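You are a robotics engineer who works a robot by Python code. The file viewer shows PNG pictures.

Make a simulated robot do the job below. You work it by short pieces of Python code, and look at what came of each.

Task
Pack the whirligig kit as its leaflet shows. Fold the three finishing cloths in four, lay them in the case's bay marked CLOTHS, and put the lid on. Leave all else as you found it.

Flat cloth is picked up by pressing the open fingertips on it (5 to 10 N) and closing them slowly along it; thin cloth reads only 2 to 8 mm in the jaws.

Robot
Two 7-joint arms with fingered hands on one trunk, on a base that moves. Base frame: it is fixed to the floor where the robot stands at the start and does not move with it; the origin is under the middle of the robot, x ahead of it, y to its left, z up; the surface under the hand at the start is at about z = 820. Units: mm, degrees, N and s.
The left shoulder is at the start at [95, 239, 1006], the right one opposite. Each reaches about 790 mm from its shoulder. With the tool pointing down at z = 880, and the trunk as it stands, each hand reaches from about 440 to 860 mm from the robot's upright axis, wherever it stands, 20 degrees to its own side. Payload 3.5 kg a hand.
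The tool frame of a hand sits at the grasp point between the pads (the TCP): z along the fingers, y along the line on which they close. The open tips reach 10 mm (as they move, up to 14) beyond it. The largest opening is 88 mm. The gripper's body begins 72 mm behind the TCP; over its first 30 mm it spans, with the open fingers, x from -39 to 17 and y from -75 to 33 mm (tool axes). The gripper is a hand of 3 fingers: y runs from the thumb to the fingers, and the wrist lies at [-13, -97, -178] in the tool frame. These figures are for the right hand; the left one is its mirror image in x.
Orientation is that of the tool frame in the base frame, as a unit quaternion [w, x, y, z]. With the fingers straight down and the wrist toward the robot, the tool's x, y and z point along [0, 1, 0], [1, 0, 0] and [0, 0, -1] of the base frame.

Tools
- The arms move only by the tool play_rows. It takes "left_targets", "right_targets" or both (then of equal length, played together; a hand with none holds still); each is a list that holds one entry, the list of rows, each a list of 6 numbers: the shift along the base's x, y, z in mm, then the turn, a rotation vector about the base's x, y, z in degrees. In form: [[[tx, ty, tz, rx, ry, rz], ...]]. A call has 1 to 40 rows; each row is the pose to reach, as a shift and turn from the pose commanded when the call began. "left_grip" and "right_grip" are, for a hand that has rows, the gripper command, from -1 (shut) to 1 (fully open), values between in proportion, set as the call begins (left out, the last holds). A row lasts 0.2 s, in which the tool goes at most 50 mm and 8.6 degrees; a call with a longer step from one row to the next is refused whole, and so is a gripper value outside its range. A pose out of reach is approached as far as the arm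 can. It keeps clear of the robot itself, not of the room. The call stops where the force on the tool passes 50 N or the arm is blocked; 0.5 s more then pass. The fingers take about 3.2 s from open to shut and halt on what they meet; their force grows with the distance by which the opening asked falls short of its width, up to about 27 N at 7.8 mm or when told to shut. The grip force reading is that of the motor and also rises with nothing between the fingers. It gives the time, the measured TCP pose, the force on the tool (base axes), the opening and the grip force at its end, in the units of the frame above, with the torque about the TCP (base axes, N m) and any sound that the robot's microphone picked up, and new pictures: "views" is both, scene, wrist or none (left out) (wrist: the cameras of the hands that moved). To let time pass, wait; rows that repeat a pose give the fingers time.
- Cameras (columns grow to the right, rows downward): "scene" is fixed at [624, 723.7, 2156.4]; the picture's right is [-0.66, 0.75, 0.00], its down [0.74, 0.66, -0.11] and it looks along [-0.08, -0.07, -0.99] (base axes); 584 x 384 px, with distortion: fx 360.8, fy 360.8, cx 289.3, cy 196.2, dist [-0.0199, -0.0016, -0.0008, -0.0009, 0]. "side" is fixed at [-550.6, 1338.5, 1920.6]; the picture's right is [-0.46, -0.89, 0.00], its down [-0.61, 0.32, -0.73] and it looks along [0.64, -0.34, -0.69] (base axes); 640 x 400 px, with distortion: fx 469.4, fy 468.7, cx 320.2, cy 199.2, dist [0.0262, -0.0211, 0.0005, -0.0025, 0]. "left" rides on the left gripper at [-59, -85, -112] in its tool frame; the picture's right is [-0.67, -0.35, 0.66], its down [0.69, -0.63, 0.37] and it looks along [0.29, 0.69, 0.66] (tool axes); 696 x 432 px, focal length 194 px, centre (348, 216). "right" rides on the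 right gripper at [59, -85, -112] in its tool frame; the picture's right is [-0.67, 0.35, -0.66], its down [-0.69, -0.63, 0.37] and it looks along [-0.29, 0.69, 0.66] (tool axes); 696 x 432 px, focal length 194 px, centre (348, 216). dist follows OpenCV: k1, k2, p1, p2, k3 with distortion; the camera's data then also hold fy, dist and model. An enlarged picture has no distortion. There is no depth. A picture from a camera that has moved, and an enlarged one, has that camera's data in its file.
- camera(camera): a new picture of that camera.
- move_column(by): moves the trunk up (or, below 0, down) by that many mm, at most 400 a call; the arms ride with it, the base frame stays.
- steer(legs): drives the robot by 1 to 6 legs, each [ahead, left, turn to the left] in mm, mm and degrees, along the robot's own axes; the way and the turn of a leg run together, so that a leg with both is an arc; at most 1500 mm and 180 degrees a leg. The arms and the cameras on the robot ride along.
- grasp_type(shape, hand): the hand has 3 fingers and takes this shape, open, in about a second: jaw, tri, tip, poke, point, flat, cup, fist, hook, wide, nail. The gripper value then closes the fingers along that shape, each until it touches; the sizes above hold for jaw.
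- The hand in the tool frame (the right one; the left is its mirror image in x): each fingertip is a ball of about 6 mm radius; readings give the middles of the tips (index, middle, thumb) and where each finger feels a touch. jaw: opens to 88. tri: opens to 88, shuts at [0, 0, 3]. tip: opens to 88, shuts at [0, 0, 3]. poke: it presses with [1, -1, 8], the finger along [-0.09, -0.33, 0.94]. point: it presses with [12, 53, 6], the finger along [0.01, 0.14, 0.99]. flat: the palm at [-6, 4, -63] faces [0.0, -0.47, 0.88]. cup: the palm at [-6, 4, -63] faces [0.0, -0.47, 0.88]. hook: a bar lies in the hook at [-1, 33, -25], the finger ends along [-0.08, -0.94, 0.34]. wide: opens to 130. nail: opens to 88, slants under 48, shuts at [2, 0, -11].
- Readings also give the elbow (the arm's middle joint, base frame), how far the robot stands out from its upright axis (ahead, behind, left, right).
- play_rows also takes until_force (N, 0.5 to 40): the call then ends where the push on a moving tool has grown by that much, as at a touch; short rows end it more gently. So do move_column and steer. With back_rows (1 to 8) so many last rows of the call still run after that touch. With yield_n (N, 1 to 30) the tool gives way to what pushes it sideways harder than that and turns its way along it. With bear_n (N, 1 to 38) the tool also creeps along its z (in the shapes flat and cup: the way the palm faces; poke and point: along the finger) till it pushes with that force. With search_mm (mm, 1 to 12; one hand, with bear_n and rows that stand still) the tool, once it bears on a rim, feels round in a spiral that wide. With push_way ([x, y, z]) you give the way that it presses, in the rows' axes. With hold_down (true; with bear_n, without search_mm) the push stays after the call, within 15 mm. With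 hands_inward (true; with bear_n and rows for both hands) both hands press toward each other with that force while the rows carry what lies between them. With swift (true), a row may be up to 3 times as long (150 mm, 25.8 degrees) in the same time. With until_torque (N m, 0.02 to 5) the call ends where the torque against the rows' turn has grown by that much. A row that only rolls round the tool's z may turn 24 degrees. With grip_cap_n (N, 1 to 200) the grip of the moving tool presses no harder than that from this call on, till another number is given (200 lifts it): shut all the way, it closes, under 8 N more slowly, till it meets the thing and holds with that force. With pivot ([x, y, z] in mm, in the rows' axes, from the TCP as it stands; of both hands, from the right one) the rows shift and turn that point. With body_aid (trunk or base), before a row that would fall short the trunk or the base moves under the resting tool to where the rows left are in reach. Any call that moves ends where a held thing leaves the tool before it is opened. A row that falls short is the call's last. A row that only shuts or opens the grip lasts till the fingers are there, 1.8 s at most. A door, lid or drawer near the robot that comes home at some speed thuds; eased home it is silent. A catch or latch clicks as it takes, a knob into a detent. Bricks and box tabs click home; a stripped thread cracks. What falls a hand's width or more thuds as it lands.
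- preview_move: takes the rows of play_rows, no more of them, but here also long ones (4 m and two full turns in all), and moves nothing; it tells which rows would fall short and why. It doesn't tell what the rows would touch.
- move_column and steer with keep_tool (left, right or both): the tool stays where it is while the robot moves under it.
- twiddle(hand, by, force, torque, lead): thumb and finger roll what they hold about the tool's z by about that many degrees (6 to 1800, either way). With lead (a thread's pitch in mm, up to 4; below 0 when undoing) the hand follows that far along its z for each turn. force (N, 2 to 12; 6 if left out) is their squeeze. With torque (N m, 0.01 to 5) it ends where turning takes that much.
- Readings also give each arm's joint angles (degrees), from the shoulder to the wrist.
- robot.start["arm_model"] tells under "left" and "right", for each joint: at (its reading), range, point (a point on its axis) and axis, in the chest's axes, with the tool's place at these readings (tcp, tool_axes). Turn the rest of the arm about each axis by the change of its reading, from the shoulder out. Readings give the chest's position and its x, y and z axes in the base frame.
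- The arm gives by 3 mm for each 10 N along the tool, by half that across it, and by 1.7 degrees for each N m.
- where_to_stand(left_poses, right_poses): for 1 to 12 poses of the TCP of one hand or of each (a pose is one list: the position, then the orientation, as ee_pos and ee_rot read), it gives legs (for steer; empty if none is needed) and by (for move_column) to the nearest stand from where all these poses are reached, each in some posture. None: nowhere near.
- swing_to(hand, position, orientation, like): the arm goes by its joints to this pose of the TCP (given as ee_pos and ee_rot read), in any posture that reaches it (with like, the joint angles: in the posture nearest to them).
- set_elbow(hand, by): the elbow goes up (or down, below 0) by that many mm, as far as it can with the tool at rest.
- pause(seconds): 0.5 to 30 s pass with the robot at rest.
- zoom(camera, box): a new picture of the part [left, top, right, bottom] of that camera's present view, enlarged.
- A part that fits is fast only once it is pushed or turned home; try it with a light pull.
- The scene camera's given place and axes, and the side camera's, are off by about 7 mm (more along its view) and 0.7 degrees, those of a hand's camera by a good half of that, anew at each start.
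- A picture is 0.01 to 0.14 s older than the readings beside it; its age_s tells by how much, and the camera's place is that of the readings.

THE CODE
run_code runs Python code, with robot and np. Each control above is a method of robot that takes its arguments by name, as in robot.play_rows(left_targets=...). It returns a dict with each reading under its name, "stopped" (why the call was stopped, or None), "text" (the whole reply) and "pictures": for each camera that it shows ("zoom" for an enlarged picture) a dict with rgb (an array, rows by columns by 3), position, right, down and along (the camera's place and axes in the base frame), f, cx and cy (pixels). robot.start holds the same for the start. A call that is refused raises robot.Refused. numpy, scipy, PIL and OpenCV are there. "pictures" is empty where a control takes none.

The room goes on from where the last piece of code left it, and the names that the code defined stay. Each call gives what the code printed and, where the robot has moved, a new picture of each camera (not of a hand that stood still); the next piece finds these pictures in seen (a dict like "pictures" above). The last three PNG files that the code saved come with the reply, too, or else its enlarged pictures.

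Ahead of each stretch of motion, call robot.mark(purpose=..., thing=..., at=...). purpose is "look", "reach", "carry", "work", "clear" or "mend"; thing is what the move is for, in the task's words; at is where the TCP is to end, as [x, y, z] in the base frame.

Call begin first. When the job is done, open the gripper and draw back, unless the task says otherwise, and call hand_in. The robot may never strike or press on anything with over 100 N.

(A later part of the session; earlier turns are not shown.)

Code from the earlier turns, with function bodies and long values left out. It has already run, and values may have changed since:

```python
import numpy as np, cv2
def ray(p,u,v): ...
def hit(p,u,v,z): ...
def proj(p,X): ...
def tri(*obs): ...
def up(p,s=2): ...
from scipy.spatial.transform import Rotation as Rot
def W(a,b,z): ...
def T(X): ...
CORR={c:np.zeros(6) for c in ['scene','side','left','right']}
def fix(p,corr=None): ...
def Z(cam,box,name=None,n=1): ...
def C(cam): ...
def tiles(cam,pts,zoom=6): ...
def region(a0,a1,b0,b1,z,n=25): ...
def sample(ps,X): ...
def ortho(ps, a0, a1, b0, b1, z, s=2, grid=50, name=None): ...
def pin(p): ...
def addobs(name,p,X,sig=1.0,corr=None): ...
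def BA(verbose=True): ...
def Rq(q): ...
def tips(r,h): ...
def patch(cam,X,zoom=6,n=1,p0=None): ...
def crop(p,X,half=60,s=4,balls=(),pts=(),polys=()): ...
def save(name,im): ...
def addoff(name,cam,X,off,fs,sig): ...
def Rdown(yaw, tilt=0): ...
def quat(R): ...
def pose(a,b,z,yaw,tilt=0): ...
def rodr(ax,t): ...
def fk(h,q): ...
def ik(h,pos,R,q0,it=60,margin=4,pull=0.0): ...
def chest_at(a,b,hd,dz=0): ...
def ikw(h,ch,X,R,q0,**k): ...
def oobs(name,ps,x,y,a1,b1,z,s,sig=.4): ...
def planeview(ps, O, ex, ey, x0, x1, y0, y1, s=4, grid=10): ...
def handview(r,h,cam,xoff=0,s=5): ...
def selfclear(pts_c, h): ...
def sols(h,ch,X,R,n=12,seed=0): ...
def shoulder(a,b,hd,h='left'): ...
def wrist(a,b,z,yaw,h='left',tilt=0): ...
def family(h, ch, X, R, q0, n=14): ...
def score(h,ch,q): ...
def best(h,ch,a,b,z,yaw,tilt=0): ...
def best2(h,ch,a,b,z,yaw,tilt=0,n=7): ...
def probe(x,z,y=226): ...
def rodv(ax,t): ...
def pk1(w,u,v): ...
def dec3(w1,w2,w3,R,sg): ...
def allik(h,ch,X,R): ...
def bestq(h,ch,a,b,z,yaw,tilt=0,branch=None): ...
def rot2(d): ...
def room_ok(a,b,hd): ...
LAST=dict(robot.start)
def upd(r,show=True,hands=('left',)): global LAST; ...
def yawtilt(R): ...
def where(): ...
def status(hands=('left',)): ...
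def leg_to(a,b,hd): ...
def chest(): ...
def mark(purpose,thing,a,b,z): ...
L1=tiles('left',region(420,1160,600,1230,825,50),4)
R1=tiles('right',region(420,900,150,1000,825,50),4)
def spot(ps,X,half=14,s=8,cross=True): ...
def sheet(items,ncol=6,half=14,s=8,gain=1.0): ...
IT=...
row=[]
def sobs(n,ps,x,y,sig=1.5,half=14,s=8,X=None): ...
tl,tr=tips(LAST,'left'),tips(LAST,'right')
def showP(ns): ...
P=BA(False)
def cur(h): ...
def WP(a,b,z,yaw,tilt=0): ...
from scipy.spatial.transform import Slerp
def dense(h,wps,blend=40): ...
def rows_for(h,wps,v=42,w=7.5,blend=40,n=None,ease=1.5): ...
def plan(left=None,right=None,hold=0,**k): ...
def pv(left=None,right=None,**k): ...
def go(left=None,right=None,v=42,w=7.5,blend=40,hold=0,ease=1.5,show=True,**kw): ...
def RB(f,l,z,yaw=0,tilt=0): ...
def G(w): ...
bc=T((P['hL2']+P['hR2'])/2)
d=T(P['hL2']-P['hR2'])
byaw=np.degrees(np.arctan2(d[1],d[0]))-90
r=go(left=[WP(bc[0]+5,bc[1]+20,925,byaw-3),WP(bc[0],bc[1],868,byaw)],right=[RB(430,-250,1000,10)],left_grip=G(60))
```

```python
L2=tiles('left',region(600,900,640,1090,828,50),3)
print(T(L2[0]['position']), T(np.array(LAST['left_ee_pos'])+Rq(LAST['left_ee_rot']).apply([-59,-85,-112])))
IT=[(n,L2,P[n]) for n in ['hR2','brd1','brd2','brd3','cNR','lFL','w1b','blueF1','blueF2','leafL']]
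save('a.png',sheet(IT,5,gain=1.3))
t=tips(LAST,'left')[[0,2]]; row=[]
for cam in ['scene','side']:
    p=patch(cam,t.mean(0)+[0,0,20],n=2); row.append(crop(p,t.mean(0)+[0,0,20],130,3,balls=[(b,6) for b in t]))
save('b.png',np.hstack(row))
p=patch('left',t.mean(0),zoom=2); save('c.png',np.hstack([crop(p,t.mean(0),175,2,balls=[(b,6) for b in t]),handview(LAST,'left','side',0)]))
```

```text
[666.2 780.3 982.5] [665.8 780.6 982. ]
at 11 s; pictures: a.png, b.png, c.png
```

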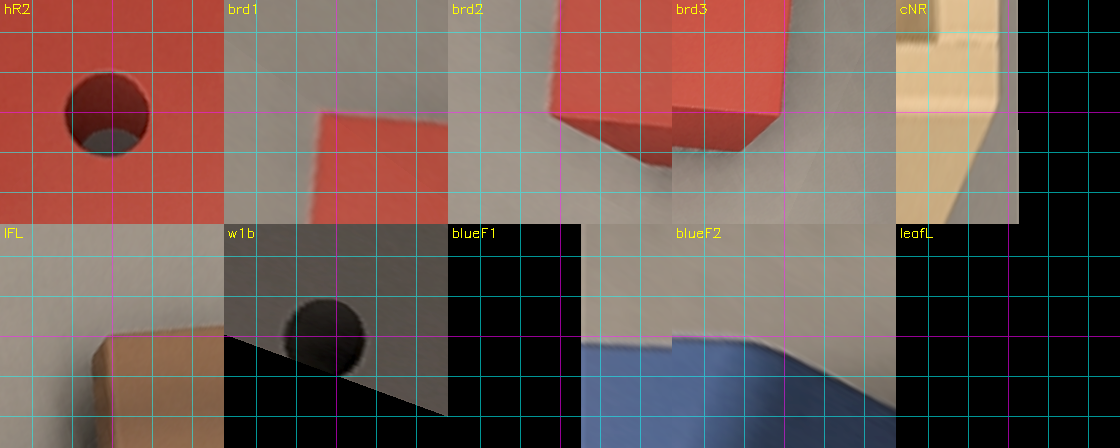

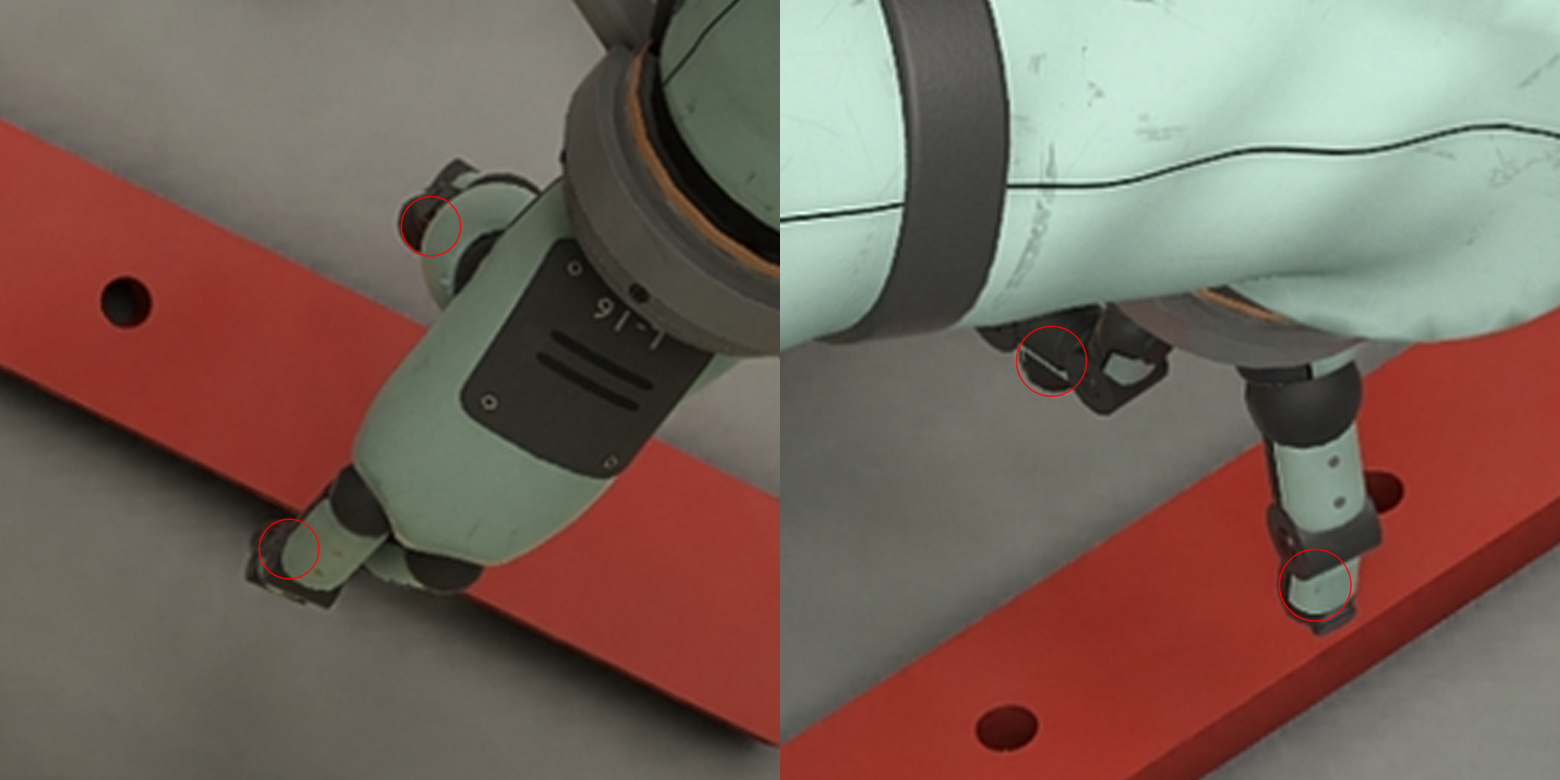

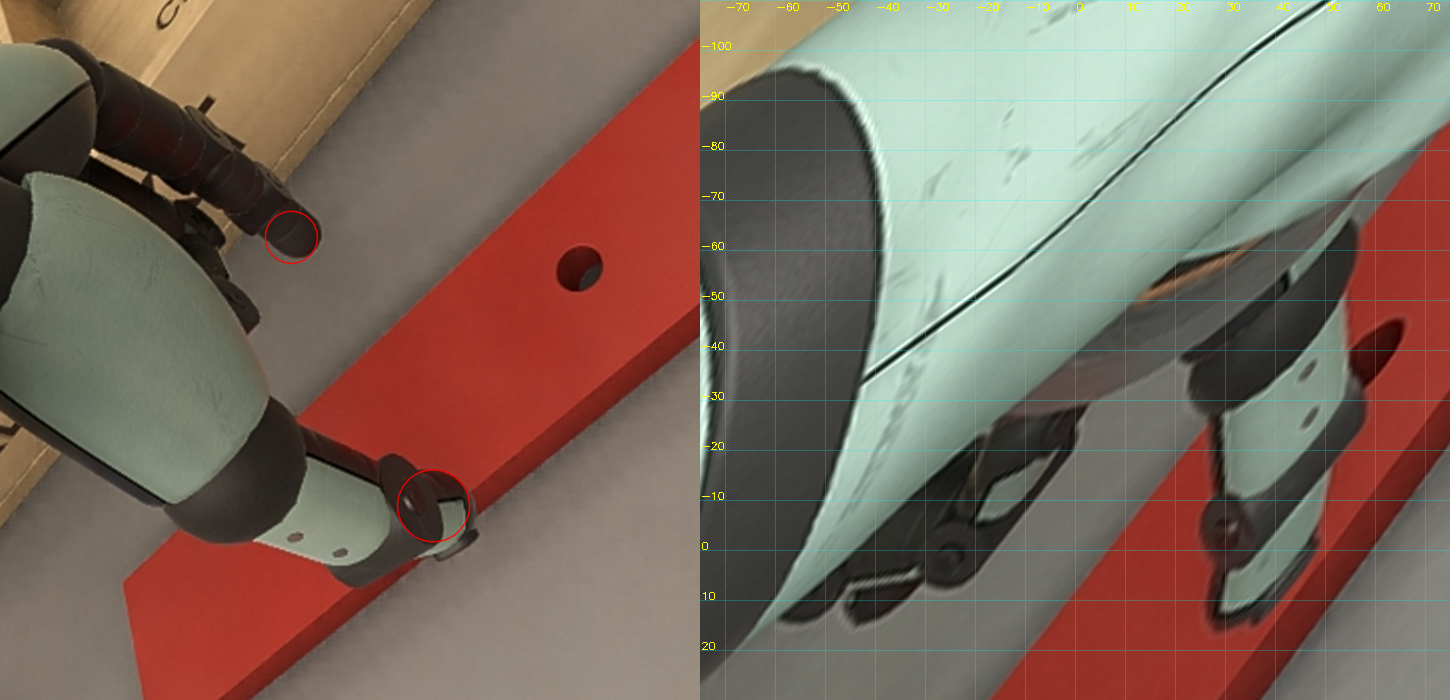

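```python
for n,xy in dict(hR2=(107,114),brd1=(96,113),brd2=(103,114),brd3=(108,115),lFL=(108,111),w1b=(101,114)).items(): sobs(n,L2,*xy,2)
def still(h,n=1,show=True,**kw):
    r=robot.play_rows(**{h+'_targets':[[[0,0,0,0,0,0]]*n]},**kw); upd(r,show,[h]); 
    new={k:v for k,v in r.items() if k not in robot.start and 'joints allow' not in k}
    if new: print('  >>',new)
    return r
r=go(left=[WP(758.2,831.6,829.6,byaw)],v=14)
if abs(r['left_ee_pos'][2]-829.6)<1.5:
    r=still('left',1,left_grip=-1,grip_cap_n=15); print(r['text'])
```

```text
t 11.9 stopped: None base [ 194.1 1118.7  -63.3] chest z 1008.9
  left [757.8 832.2 829.6] yaw/tilt/roll (np.float64(-5.3), -0.0, -0.3) F [-2.  -1.6 -0.3] w 58.0 gf 0.0 q [-49 128  60 117  97 -96 146] elbow [ 728. 1116. 1118.]
  >> [] {'left_touch': [[-3.4, 39.7, 8.9], None, None], "left joints allow a turn about the tool's z of": [120.0, -30.0]}
t 13.4 stopped: None base [ 194.1 1118.7  -63.3] chest z 1008.9
  left [757.9 832.2 830.1] yaw/tilt/roll (np.float64(-5.2), 0.0, -0.4) F [-1.4 -1.6  1.6] w 39.8 gf 14.9 q [-49 128  60 117  97 -96 145] elbow [ 728. 1116. 1118.]
  >> {'left_mean force': [-0.86, -1.98, 0.96], 'left_touch': [[-1.1, 23.8, 4.3], None, [0.3, -22.8, 1.6]], 'right_mean force': [-0.52, 0.76, -1.55]}
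time: 13.4
left_ee_pos: [407.5, 1049.2, 830.1]
left_ee_rot: [0.003, 0.602, 0.798, -0.002]
left_force: [-0.7, -2.0, 1.6]
left_mean force: [-0.86, -1.98, 0.96]
left_ft_torque: [0.11, -0.4, 0.19]
left_grip_width: 39.8
left_grip_force: 14.9
left_shape: tip
left_fingertips: [[-0.4, 26.7, 3.1], [7.1, -3.1, -44.4], [0.2, -27.3, 1.8]]
left_touch: [[-1.1, 23.8, 4.3], -, [0.3, -22.8, 1.6]]
left_joint angles: [-48.9, 128.2, 60.0, 116.8, 97.2, -95.6, 145.4]
left_elbow: [278.0, 1303.0, 1118.0]
right_ee_pos: [-72.5, 639.4, 1001.6]
right_ee_rot: [0.0, 0.875, 0.484, 0.001]
right_force: [-0.5, 0.8, -1.5]
right_mean force: [-0.52, 0.76, -1.55]
right_ft_torque: [0.09, -0.19, 0.05]
right_grip_width: 87.6
right_grip_force: 0.1
right_shape: jaw
right_fingertips: [[4.6, 48.5, 1.7], [-9.2, 50.4, 3.2], [-0.7, -49.6, 1.1]]
right_joint angles: [139.5, 108.8, -86.3, 138.6, -109.4, 89.4, -154.2]
right_elbow: [-438.0, 616.0, 1121.0]
left joints allow a turn about the tool's z of: [120.0, -30.0]
trunk travel left (down, up): [-100.0, 355.0]
robot x, y, heading: [-221.7, 1113.6, -42.2]
stands out: [540.0, 260.0, 550.0, 580.0]
chest position: [-170.1, 1066.3, 1008.9]
chest axes: [[0.702, -0.6328, -0.3269], [0.6696, 0.7427, 0.0001], [0.2427, -0.219, 0.9451]]
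at 13 s; pictures: scene, left, side
```

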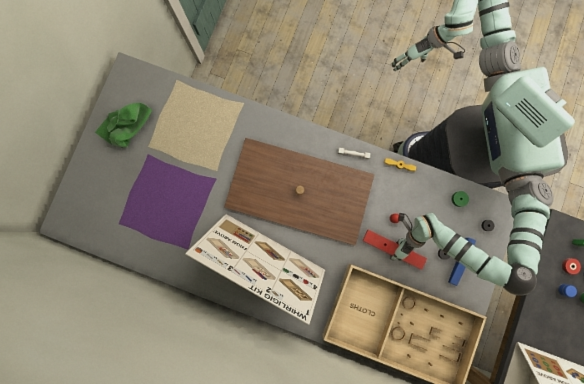

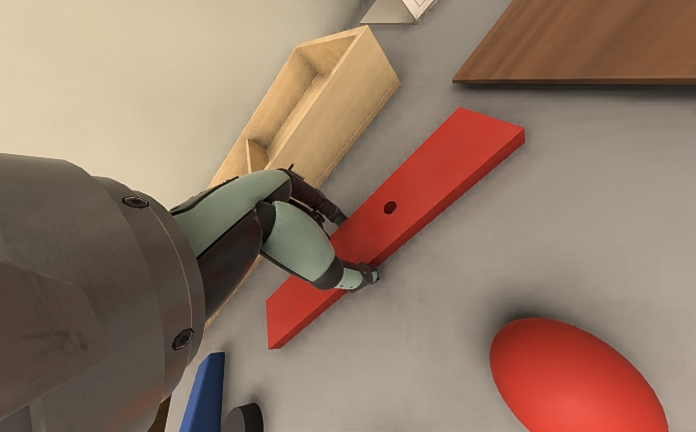

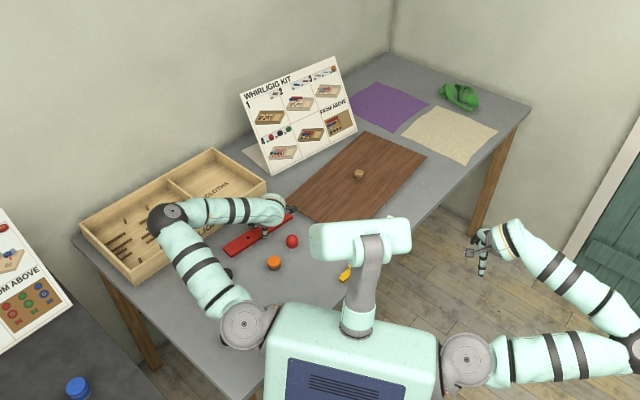

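```python
pc=T((P['pegBL']+P['pegBR'])/2); d=T(P['pegBL']-P['pegBR']); pyaw=np.degrees(np.arctan2(d[1],d[0]))-90; print(pc,pyaw)
mark('carry','red board',pc[0],pc[1],840)
r=go(left=[WP(758,834,890,byaw),WP(830,880,925,-4),WP(pc[0]-5,pc[1],925,pyaw,4),WP(pc[0]-.5,pc[1]+1,878,pyaw,4)],v=38,blend=35,hold=1)
print(r['left_fingertips'])
```

```text
[1096.2 1041.4  849.8] -0.3660095168414017
t 15.4 stopped: stopped in row 8 (left hand): the held thing left the tool; the commanded pose is now the measured one base [ 194.1 1118.7  -63.3] chest z 1008.9
  left [918.4 934.8 923.4] yaw/tilt/roll (np.float64(-2.9), 1.0, 0.2) F [-0.  -0.1  0.4] w 13.7 gf 0.0 q [-34 105  58 100  99 -99 107] elbow [ 729. 1228. 1085.]
  >> [] {"left joints allow a turn about the tool's z of": [100.0, -80.0], 'stopped in row 8 (left hand)': 'the held thing left the tool; the commanded pose is now the measured one'}
[[-0.8, 11.6, 3.2], [6.9, -4.2, -40.6], [0.4, -12.4, 1.3]]
at 16 s; pictures: scene, left, side
```

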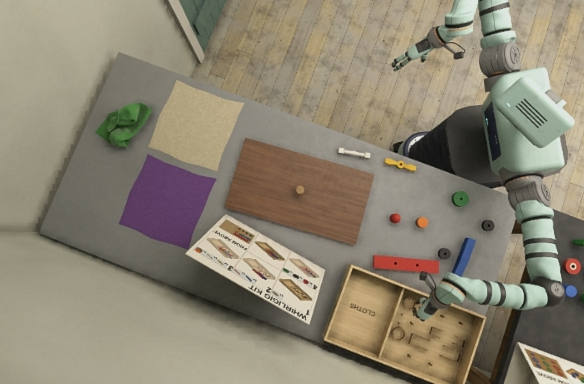

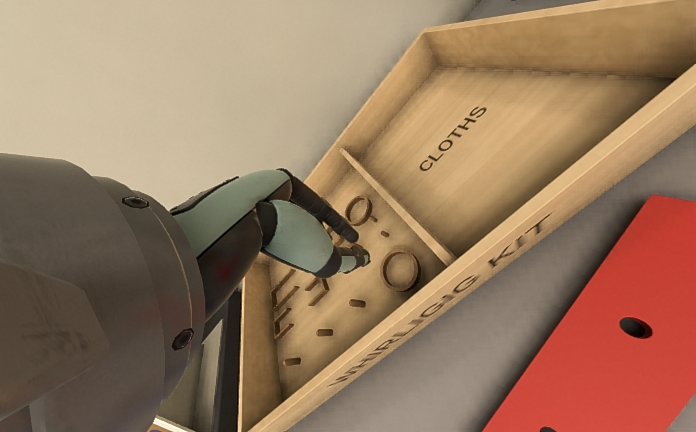

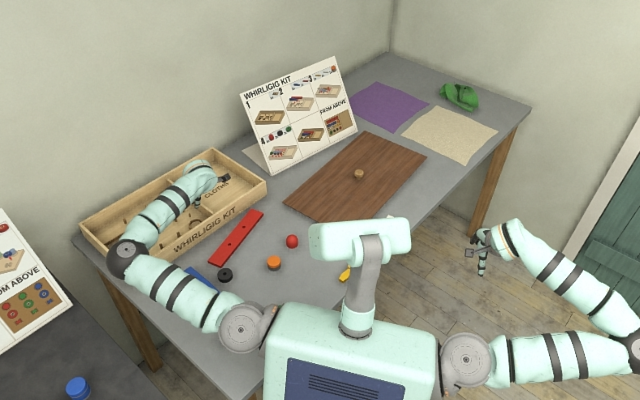

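```python
SC1=tiles('scene',region(590,1150,680,1210,830,30)); SD1=tiles('side',region(590,900,680,1210,830,30))
ortho(SC1,590,900,680,1160,832,3,20,'a.png');ortho(SD1,590,900,680,1160,832,3,20,'b.png');
L3=tiles('left',region(700,1150,680,1210,830,40),3)
IT=[(n,L3,P[n]) for n in ['pegBL','pegBR','pegP','pegG','peg1','peg2','pinA','pinB','cNR','cNL2']]+[(n,SC1,P[n]) for n in ['pegBL','pegBR','cNR','cNL2','w1b']]
save('c.png',sheet(IT,5,gain=1.3))
```

```text
at 16 s; pictures: a.png, b.png, c.png
```

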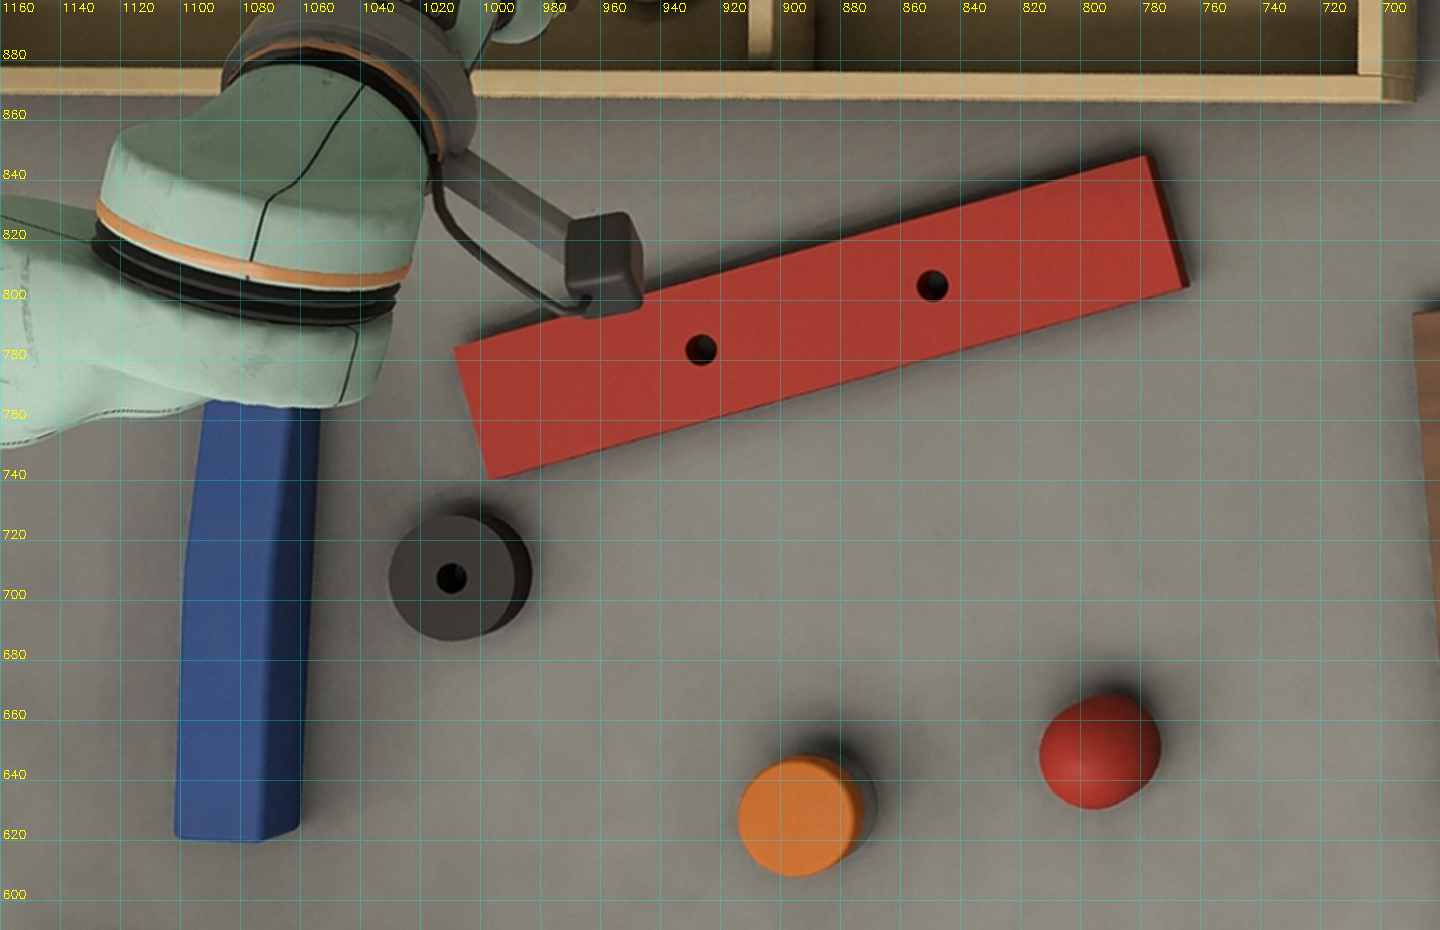

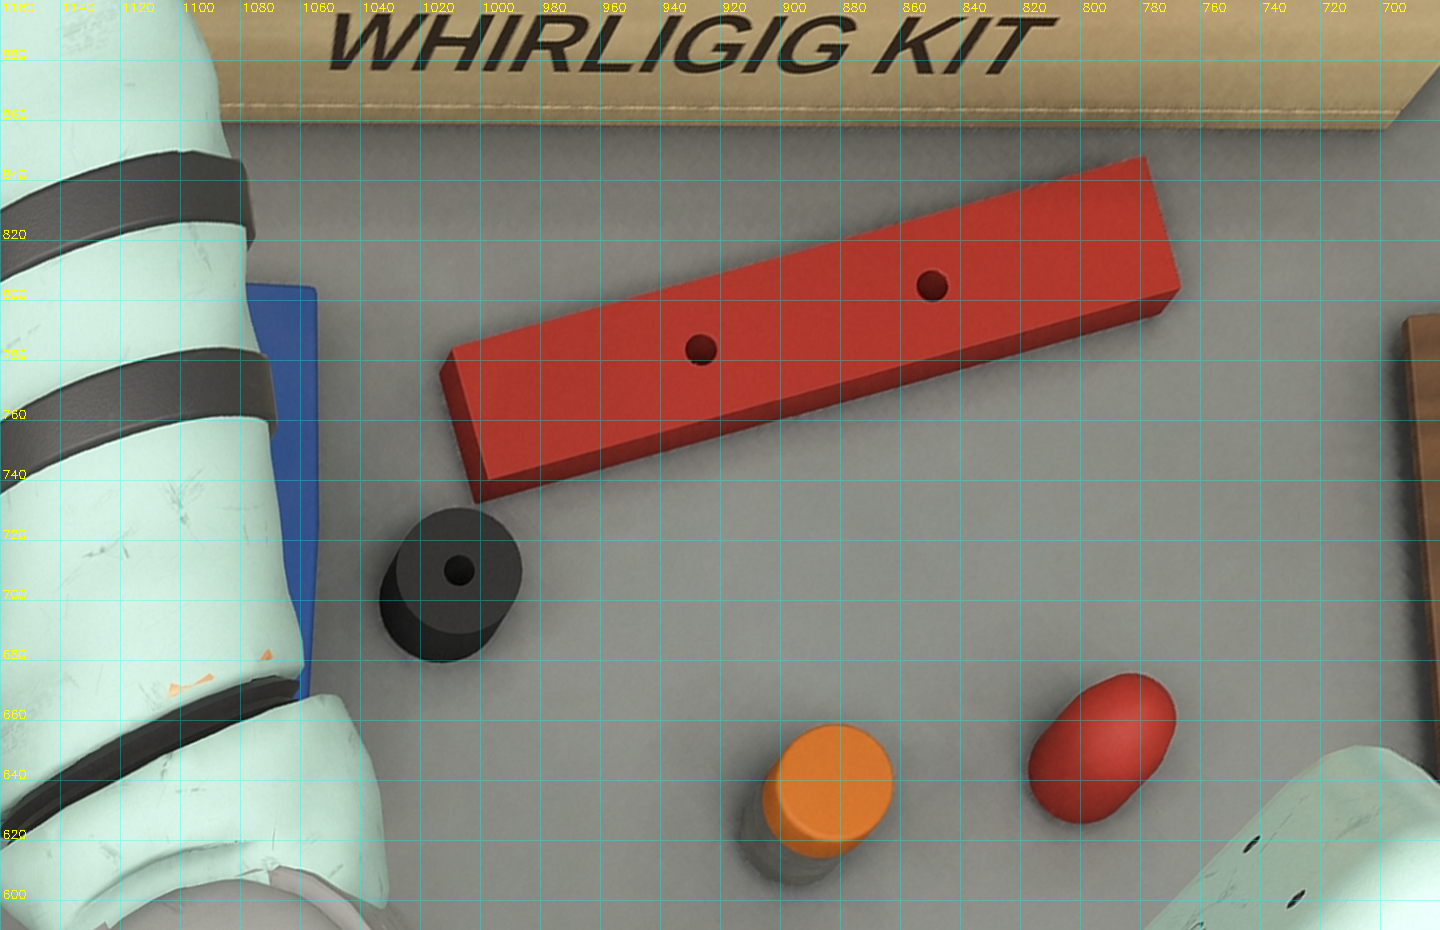

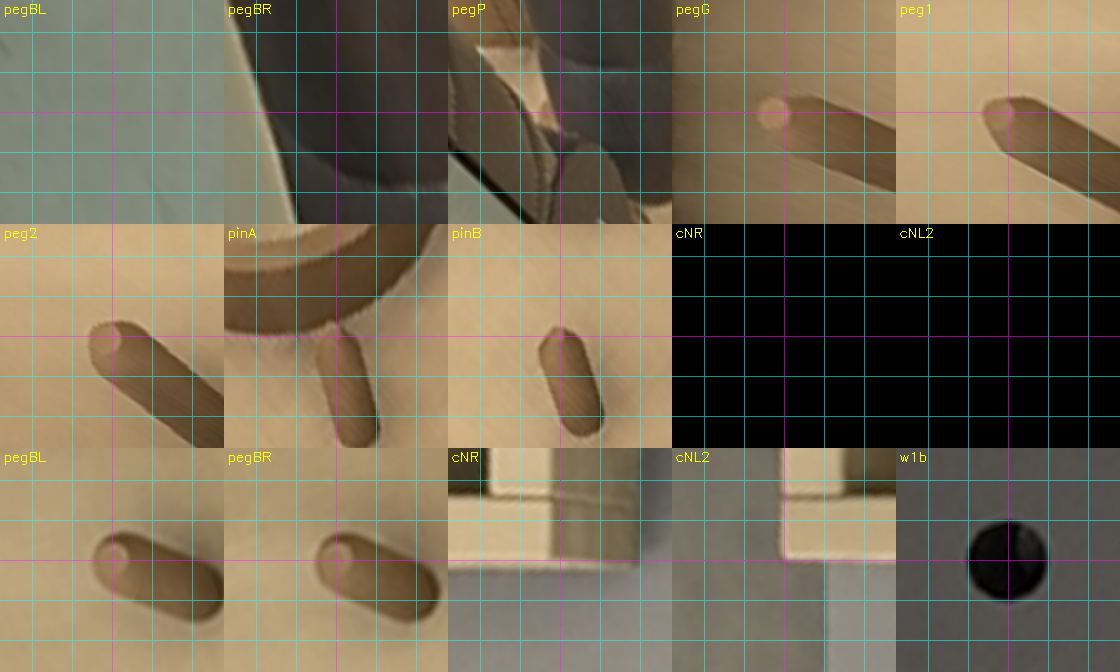

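```python
for n,xy in dict(pegG=(101,113),peg1=(102,113),peg2=(104,114),pinB=(110,110)).items(): sobs(n,L3,*xy,2)
hl=np.array([900-349.7/3,1160-701/3]); hr=np.array([900-285.6/3,1160-932.5/3]); bc=(hl+hr)/2; d=hl-hr; byaw=np.degrees(np.arctan2(d[1],d[0]))-90; print(bc,byaw)
def offs(c,yaw,x=0,y=0,h='left'):  # point c plus a tool-frame offset, in the table frame
    return np.array(c[:2])+T(Rdown(yaw).apply([x,y,0]))[:2]
g=offs(bc,byaw,-1,0)+[0,.5]
mark('mend','red board',g[0],g[1],831)
upd(robot.grasp_type(shape='jaw',hand='left'),False)
r=go(left=[WP(g[0],g[1],915,byaw),WP(g[0],g[1],831.2,byaw)],left_grip=G(60),v=24,blend=25,hold=1)
print(r['left_fingertips'])
if abs(r['left_ee_pos'][2]-831)<1.5:
    r=still('left',1,left_grip=-1,grip_cap_n=22); print(r['left_fingertips'])
```

```text
[794.1 887.8] 15.476869919058586
t 19.5 stopped: None base [ 194.1 1118.7  -63.3] chest z 1009.6
  left [794.  887.  831.3] yaw/tilt/roll (np.float64(15.3), -0.3, -0.0) F [-1.2 -0.3 -0.4] w 60.8 gf 0.1 q [ -46  123   55  115  107 -106  160] elbow [ 732. 1143. 1115.]
  >> [] {"left joints allow a turn about the tool's z of": [140.0, -10.0]}
[[-5.1, 36.3, 4.2], [8.8, 35.7, 3.3], [0.8, -35.5, 3.3]]
t 21.2 stopped: None base [ 194.1 1118.7  -63.3] chest z 1009.6
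  left [793.9 887.3 831.3] yaw/tilt/roll (np.float64(15.3), -0.3, -0.0) F [-1.2 -0.3 -0.4] w 36.7 gf 22.5 q [ -46  123   55  115  107 -106  160] elbow [ 732. 1143. 1115.]
  >> {'left_mean force': [-0.99, -0.72, -0.4], 'left_touch': [[-4.4, 21.7, 3.6], [10.0, 22.1, 2.8], [-0.8, -24.7, 3.6]], 'right_mean force': [-0.4, 0.64, -0.9]}
[[-4.3, 24.4, 3.2], [9.3, 26.2, 3.4], [-0.4, -27.1, 2.7]]
at 21 s; pictures: scene, left, side
```

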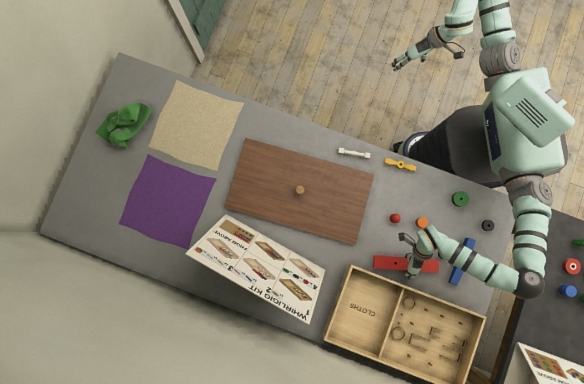

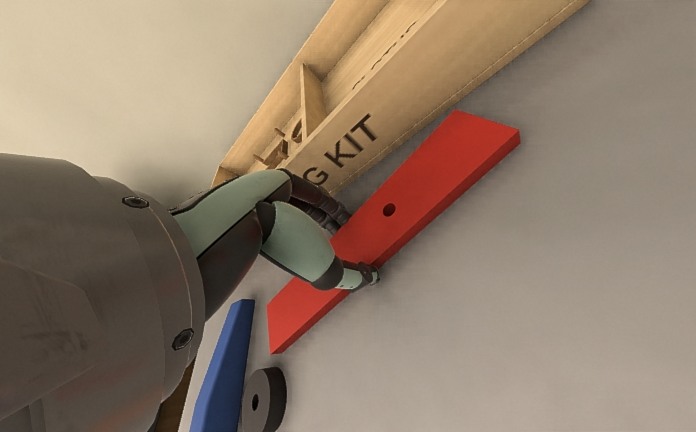

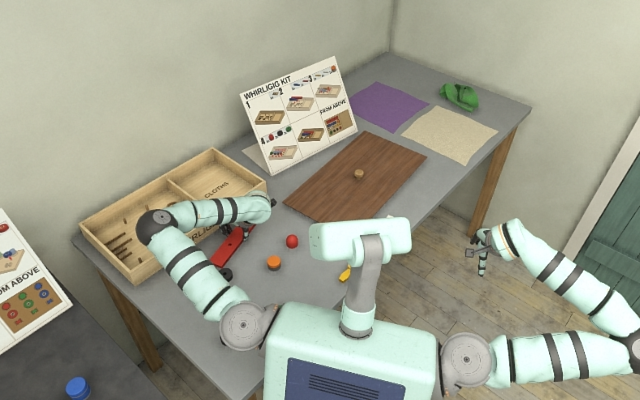

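```python
SCg=tiles('scene',region(700,880,760,1020,850,12))
a=ortho(SCg,720,880,760,1020,832.5,4,10); b=ortho(SCg,720,880,830,960,862,4,10); save('a.png',np.hstack([a,b]))
Lg=tiles('left',region(720,860,760,1020,832,30),3)
def toolplane(ps,z,x0=-130,x1=130,y0=-50,y1=50,s=5,h='left',r=None):
    r=r or LAST; R=Rq(r[h+'_ee_rot']).as_matrix(); O=np.array(r[h+'_ee_pos'])
    return planeview(ps,O+z*R[:,2],-R[:,0],-R[:,1],x0,x1,y0,y1,s)
im0=toolplane(Lg,-1.2)
mark('carry','red board',pc[0],pc[1],850)
r=go(left=[WP(794,887.3,880,byaw),WP(800,895,915,12)],v=16,blend=25,hold=1); print(r['left_fingertips'])
Lg2=tiles('left',region(720,880,760,1020,916,30),3)
save('b.png',np.vstack([im0,toolplane(Lg2,-1.2)]))
```

```text
t 22.9 stopped: None base [ 194.1 1118.7  -63.3] chest z 1009.6
  left [800.  894.9 915.2] yaw/tilt/roll (np.float64(12.2), -0.2, -0.1) F [-1.2 -1.5 -0.3] w 36.4 gf 21.4 q [ -33  117   58  114  119 -121  154] elbow [ 728. 1176. 1119.]
  >> [] {'left_touch': [[-3.2, 21.8, 3.5], [9.6, 21.4, 2.5], [0.5, -23.8, 3.1]], "left joints allow a turn about the tool's z of": [140.0, -40.0]}
[[-4.3, 24.4, 3.2], [9.6, 24.9, 2.8], [1.1, -26.6, 3.0]]
at 23 s; pictures: scene, left, side, a.png, b.png
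```

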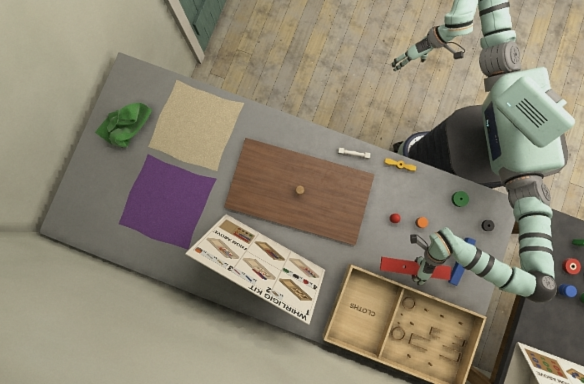

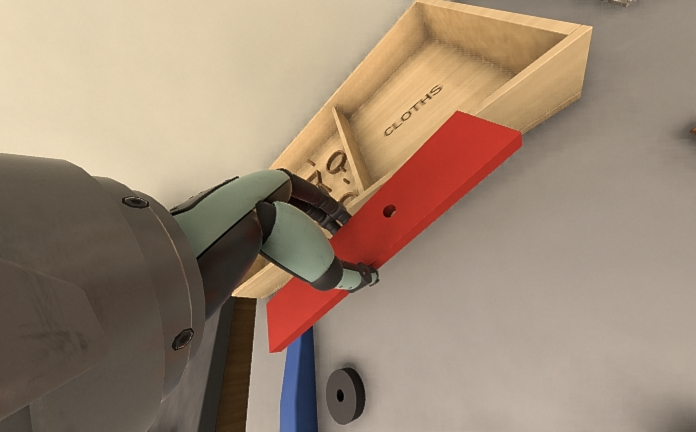

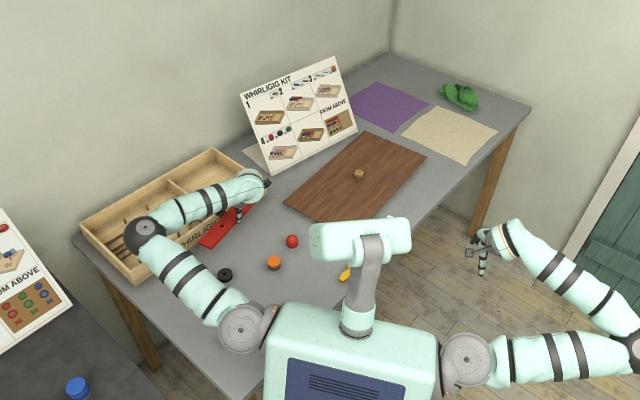

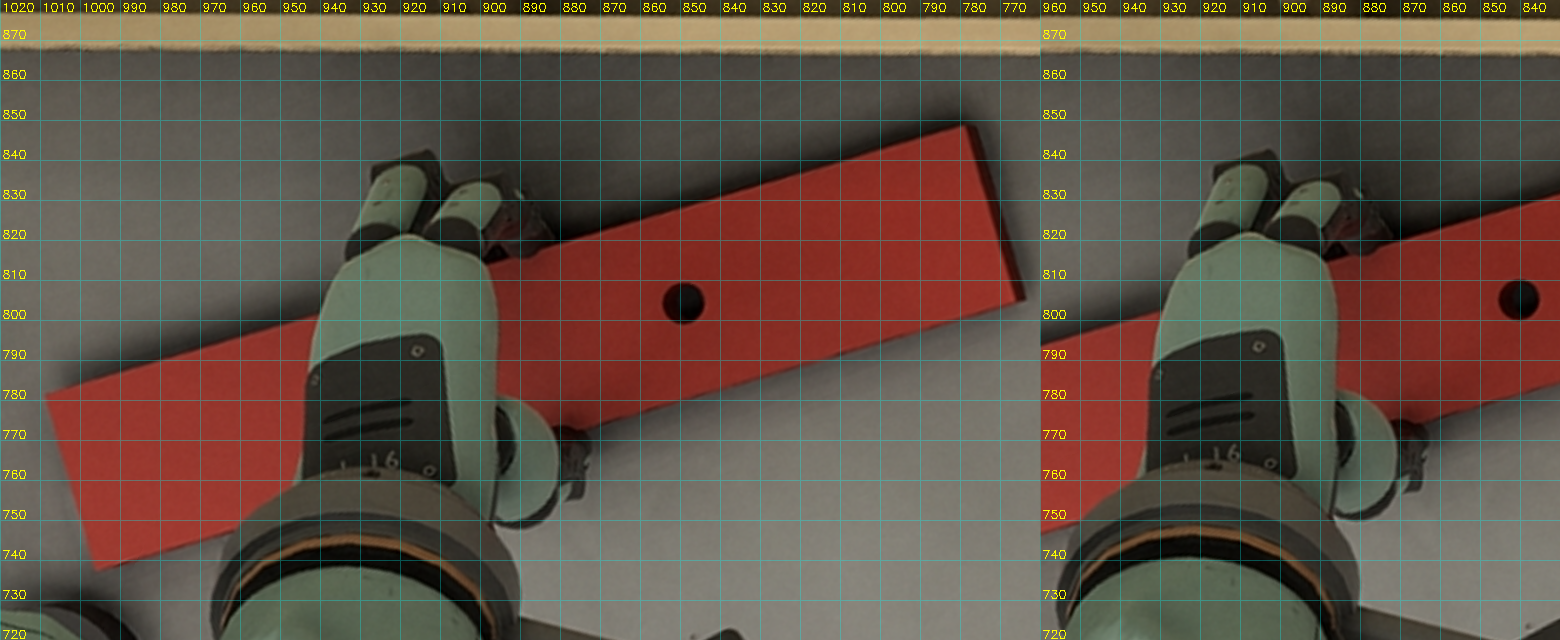

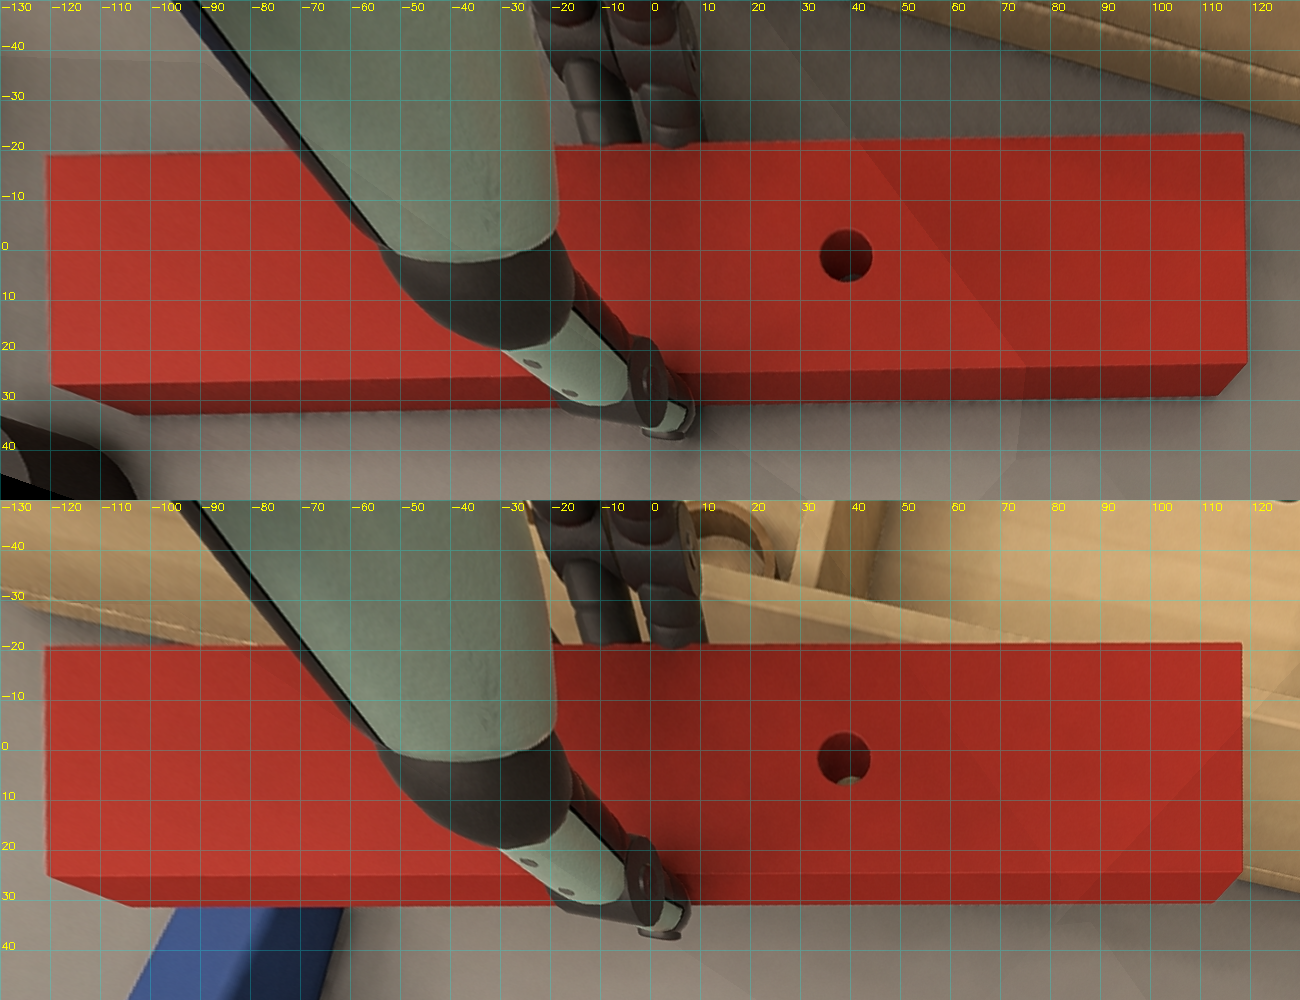

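```python
P=BA(False); showP(['pegBL','pegBR','pegP','pegG','peg1','peg2','crB1','crB2','crS1','crS2','ringJ','baseBL','cNL2'])
pc=T((P['pegBL']+P['pegBR'])/2)
def held(a,b,z,yaw,tilt,off):
    R=Rdown(yaw,tilt); return (W(a,b,float(z))-R.apply(off),R)
BO=[1.4,-1.7,10.8]
wps=[held(1000,1000,915,2,10,BO),held(pc[0]-3,pc[1],905,pyaw,15,BO),held(pc[0],pc[1],859,pyaw,15,BO)]
pv(left=wps)
mark('carry','red board',pc[0],pc[1],853)
r=go(left=wps,v=26,blend=30,hold=1); print(r['left_fingertips'])
L4=tiles('left',region(960,1140,890,1180,845,30),3); SC4=tiles('scene',region(1000,1150,890,1180,860,12))
save('a.png',np.vstack([toolplane(L4,-1.2),toolplane(SC4,-1.2)]))
save('b.png',sheet([(n,L4,P[n]) for n in ['baseBL','baseBR','crB1','crB2','pinA','pegP']]+[(n,SC4,P[n]) for n in ['baseBL','baseBR','crB1','crB2','pinA','pegP']],6,gain=1.5))
```

```text
pegBL [1096.3 1081.6  850. ]; pegBR [1095.9 1001.6  850.1]; pegP [985.6 972.5 853.9]; pegG [ 923.4 1139.7  852.1]; peg1 [ 923.2 1068.7  852. ]; peg2 [ 922.9 1006.9  851.7]; crB1 [1018.6  987.5  838.5]; crB2 [1057.1  987.3  838.8]; crS1 [ 971.4 1047.8  837.9]; crS2 [1000.5 1047.7  837.7]; ringJ [1037.5  941.7  837.2]; baseBL [1096.1 1081.4  828.2]; cNL2 [ 868.9 1195.6  881.8]
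11 rows: every row is in reach
t 27.1 stopped: None base [ 194.1 1118.8  -63.3] chest z 1009.3
  left [1094.9 1039.2  869.7] yaw/tilt/roll (np.float64(-0.3), 15.0, 0.1) F [0.6 0.5 0.9] w 36.1 gf 22.0 q [-32 105  32  72  76 -54  83] elbow [ 732. 1230. 1073.]
  >> [] {'left_touch': [[-4.2, 22.2, 2.6], [10.1, 22.1, 2.8], [1.2, -24.5, 1.3]], "left joints allow a turn about the tool's z of": [30.0, -60.0]}
[[-4.3, 24.4, 3.2], [9.6, 24.9, 2.8], [0.3, -27.1, 2.2]]
at 27 s; pictures: scene, left, side, a.png, b.png
```

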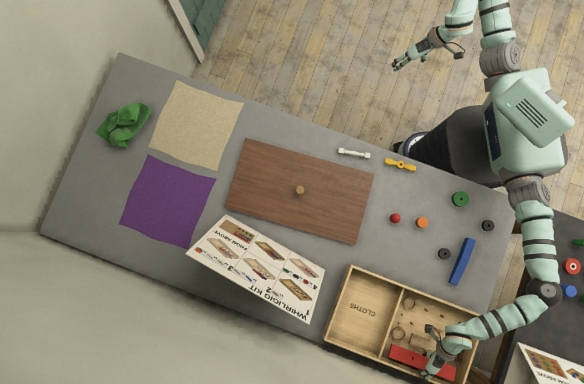

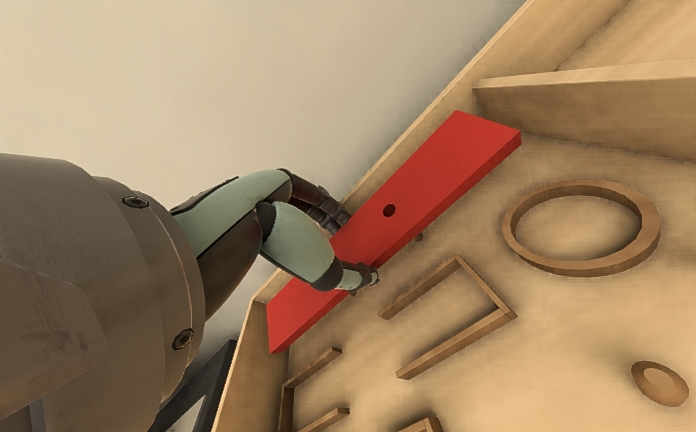

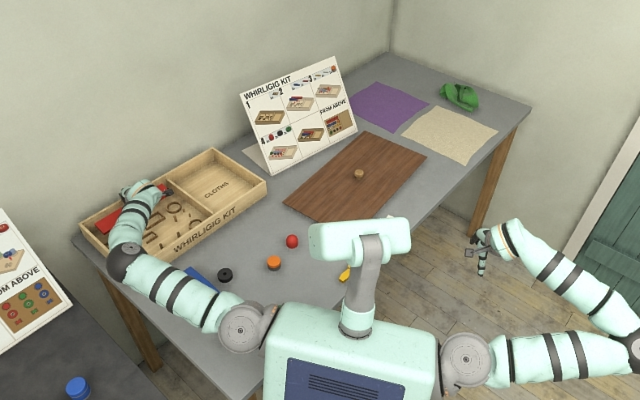

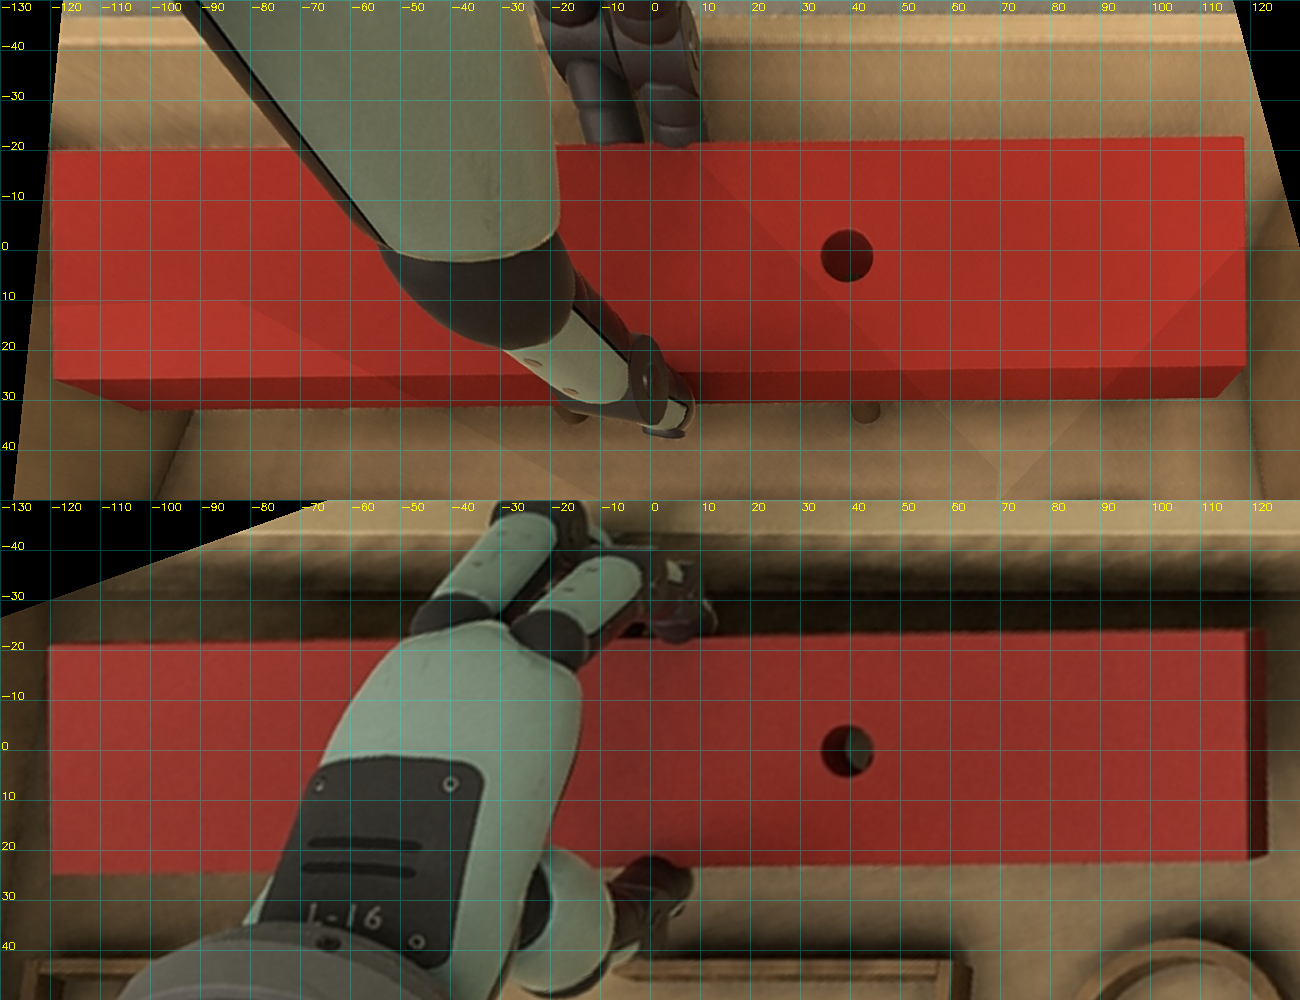

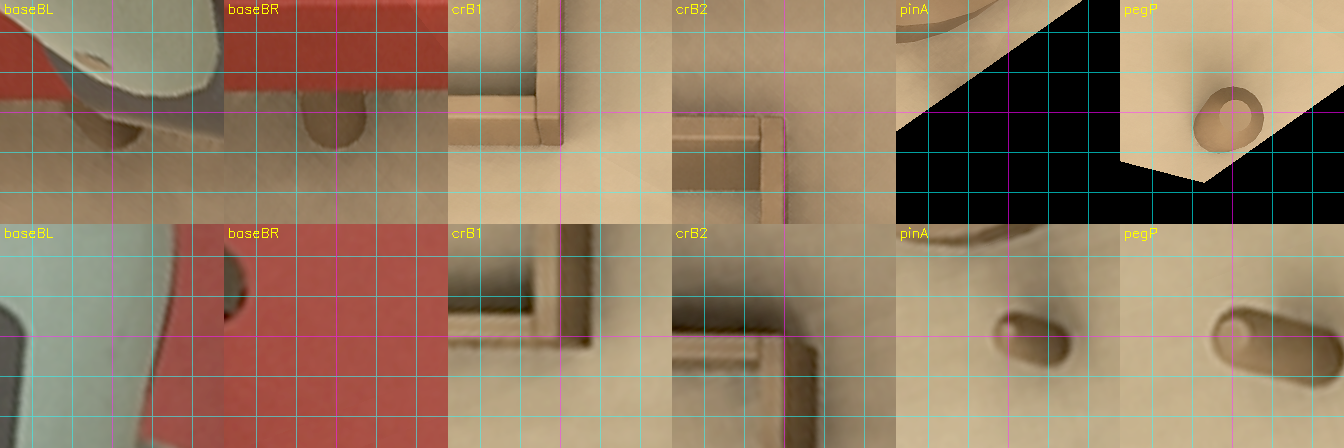

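```python
for n,xy in dict(baseBR=(112,117),pegP=(115,116),crB2=(112,117)).items(): sobs(n,L4,*xy,2)
BO=[0.8,-1.5,10.8]
mark('work','red board',pc[0],pc[1],853)
r=go(left=[held(1096.0,pc[1],854,pyaw-.65,15,BO),held(1096.3,pc[1],842.5,pyaw-.65,15,BO)],v=3.5,blend=2,ease=1,until_force=6,hold=1); print(r['left_fingertips'])
L5=tiles('left',region(1040,1140,890,1180,845,30),3); SC5=tiles('scene',region(1000,1150,890,1180,860,12))
save('a.png',np.vstack([toolplane(L5,-1.2),toolplane(SC5,-1.2)]))
```

```text
t 28.7 stopped: None base [ 194.1 1118.7  -63.3] chest z 1009.3
  left [1094.8 1040.8  854.3] yaw/tilt/roll (np.float64(-1.3), 15.2, -0.1) F [-2.9  1.2  1.7] w 36.1 gf 22.1 q [-33 106  29  72  74 -49  84] elbow [ 732. 1229. 1073.]
  >> [] {'left_touch': [[-4.7, 22.4, 3.5], [10.2, 22.4, 3.5], [0.8, -24.7, 2.5]], "left joints allow a turn about the tool's z of": [20.0, -60.0]}
[[-4.3, 24.4, 3.2], [9.6, 24.9, 2.8], [0.3, -27.1, 2.2]]
at 29 s; pictures: scene, left, side, a.png
```

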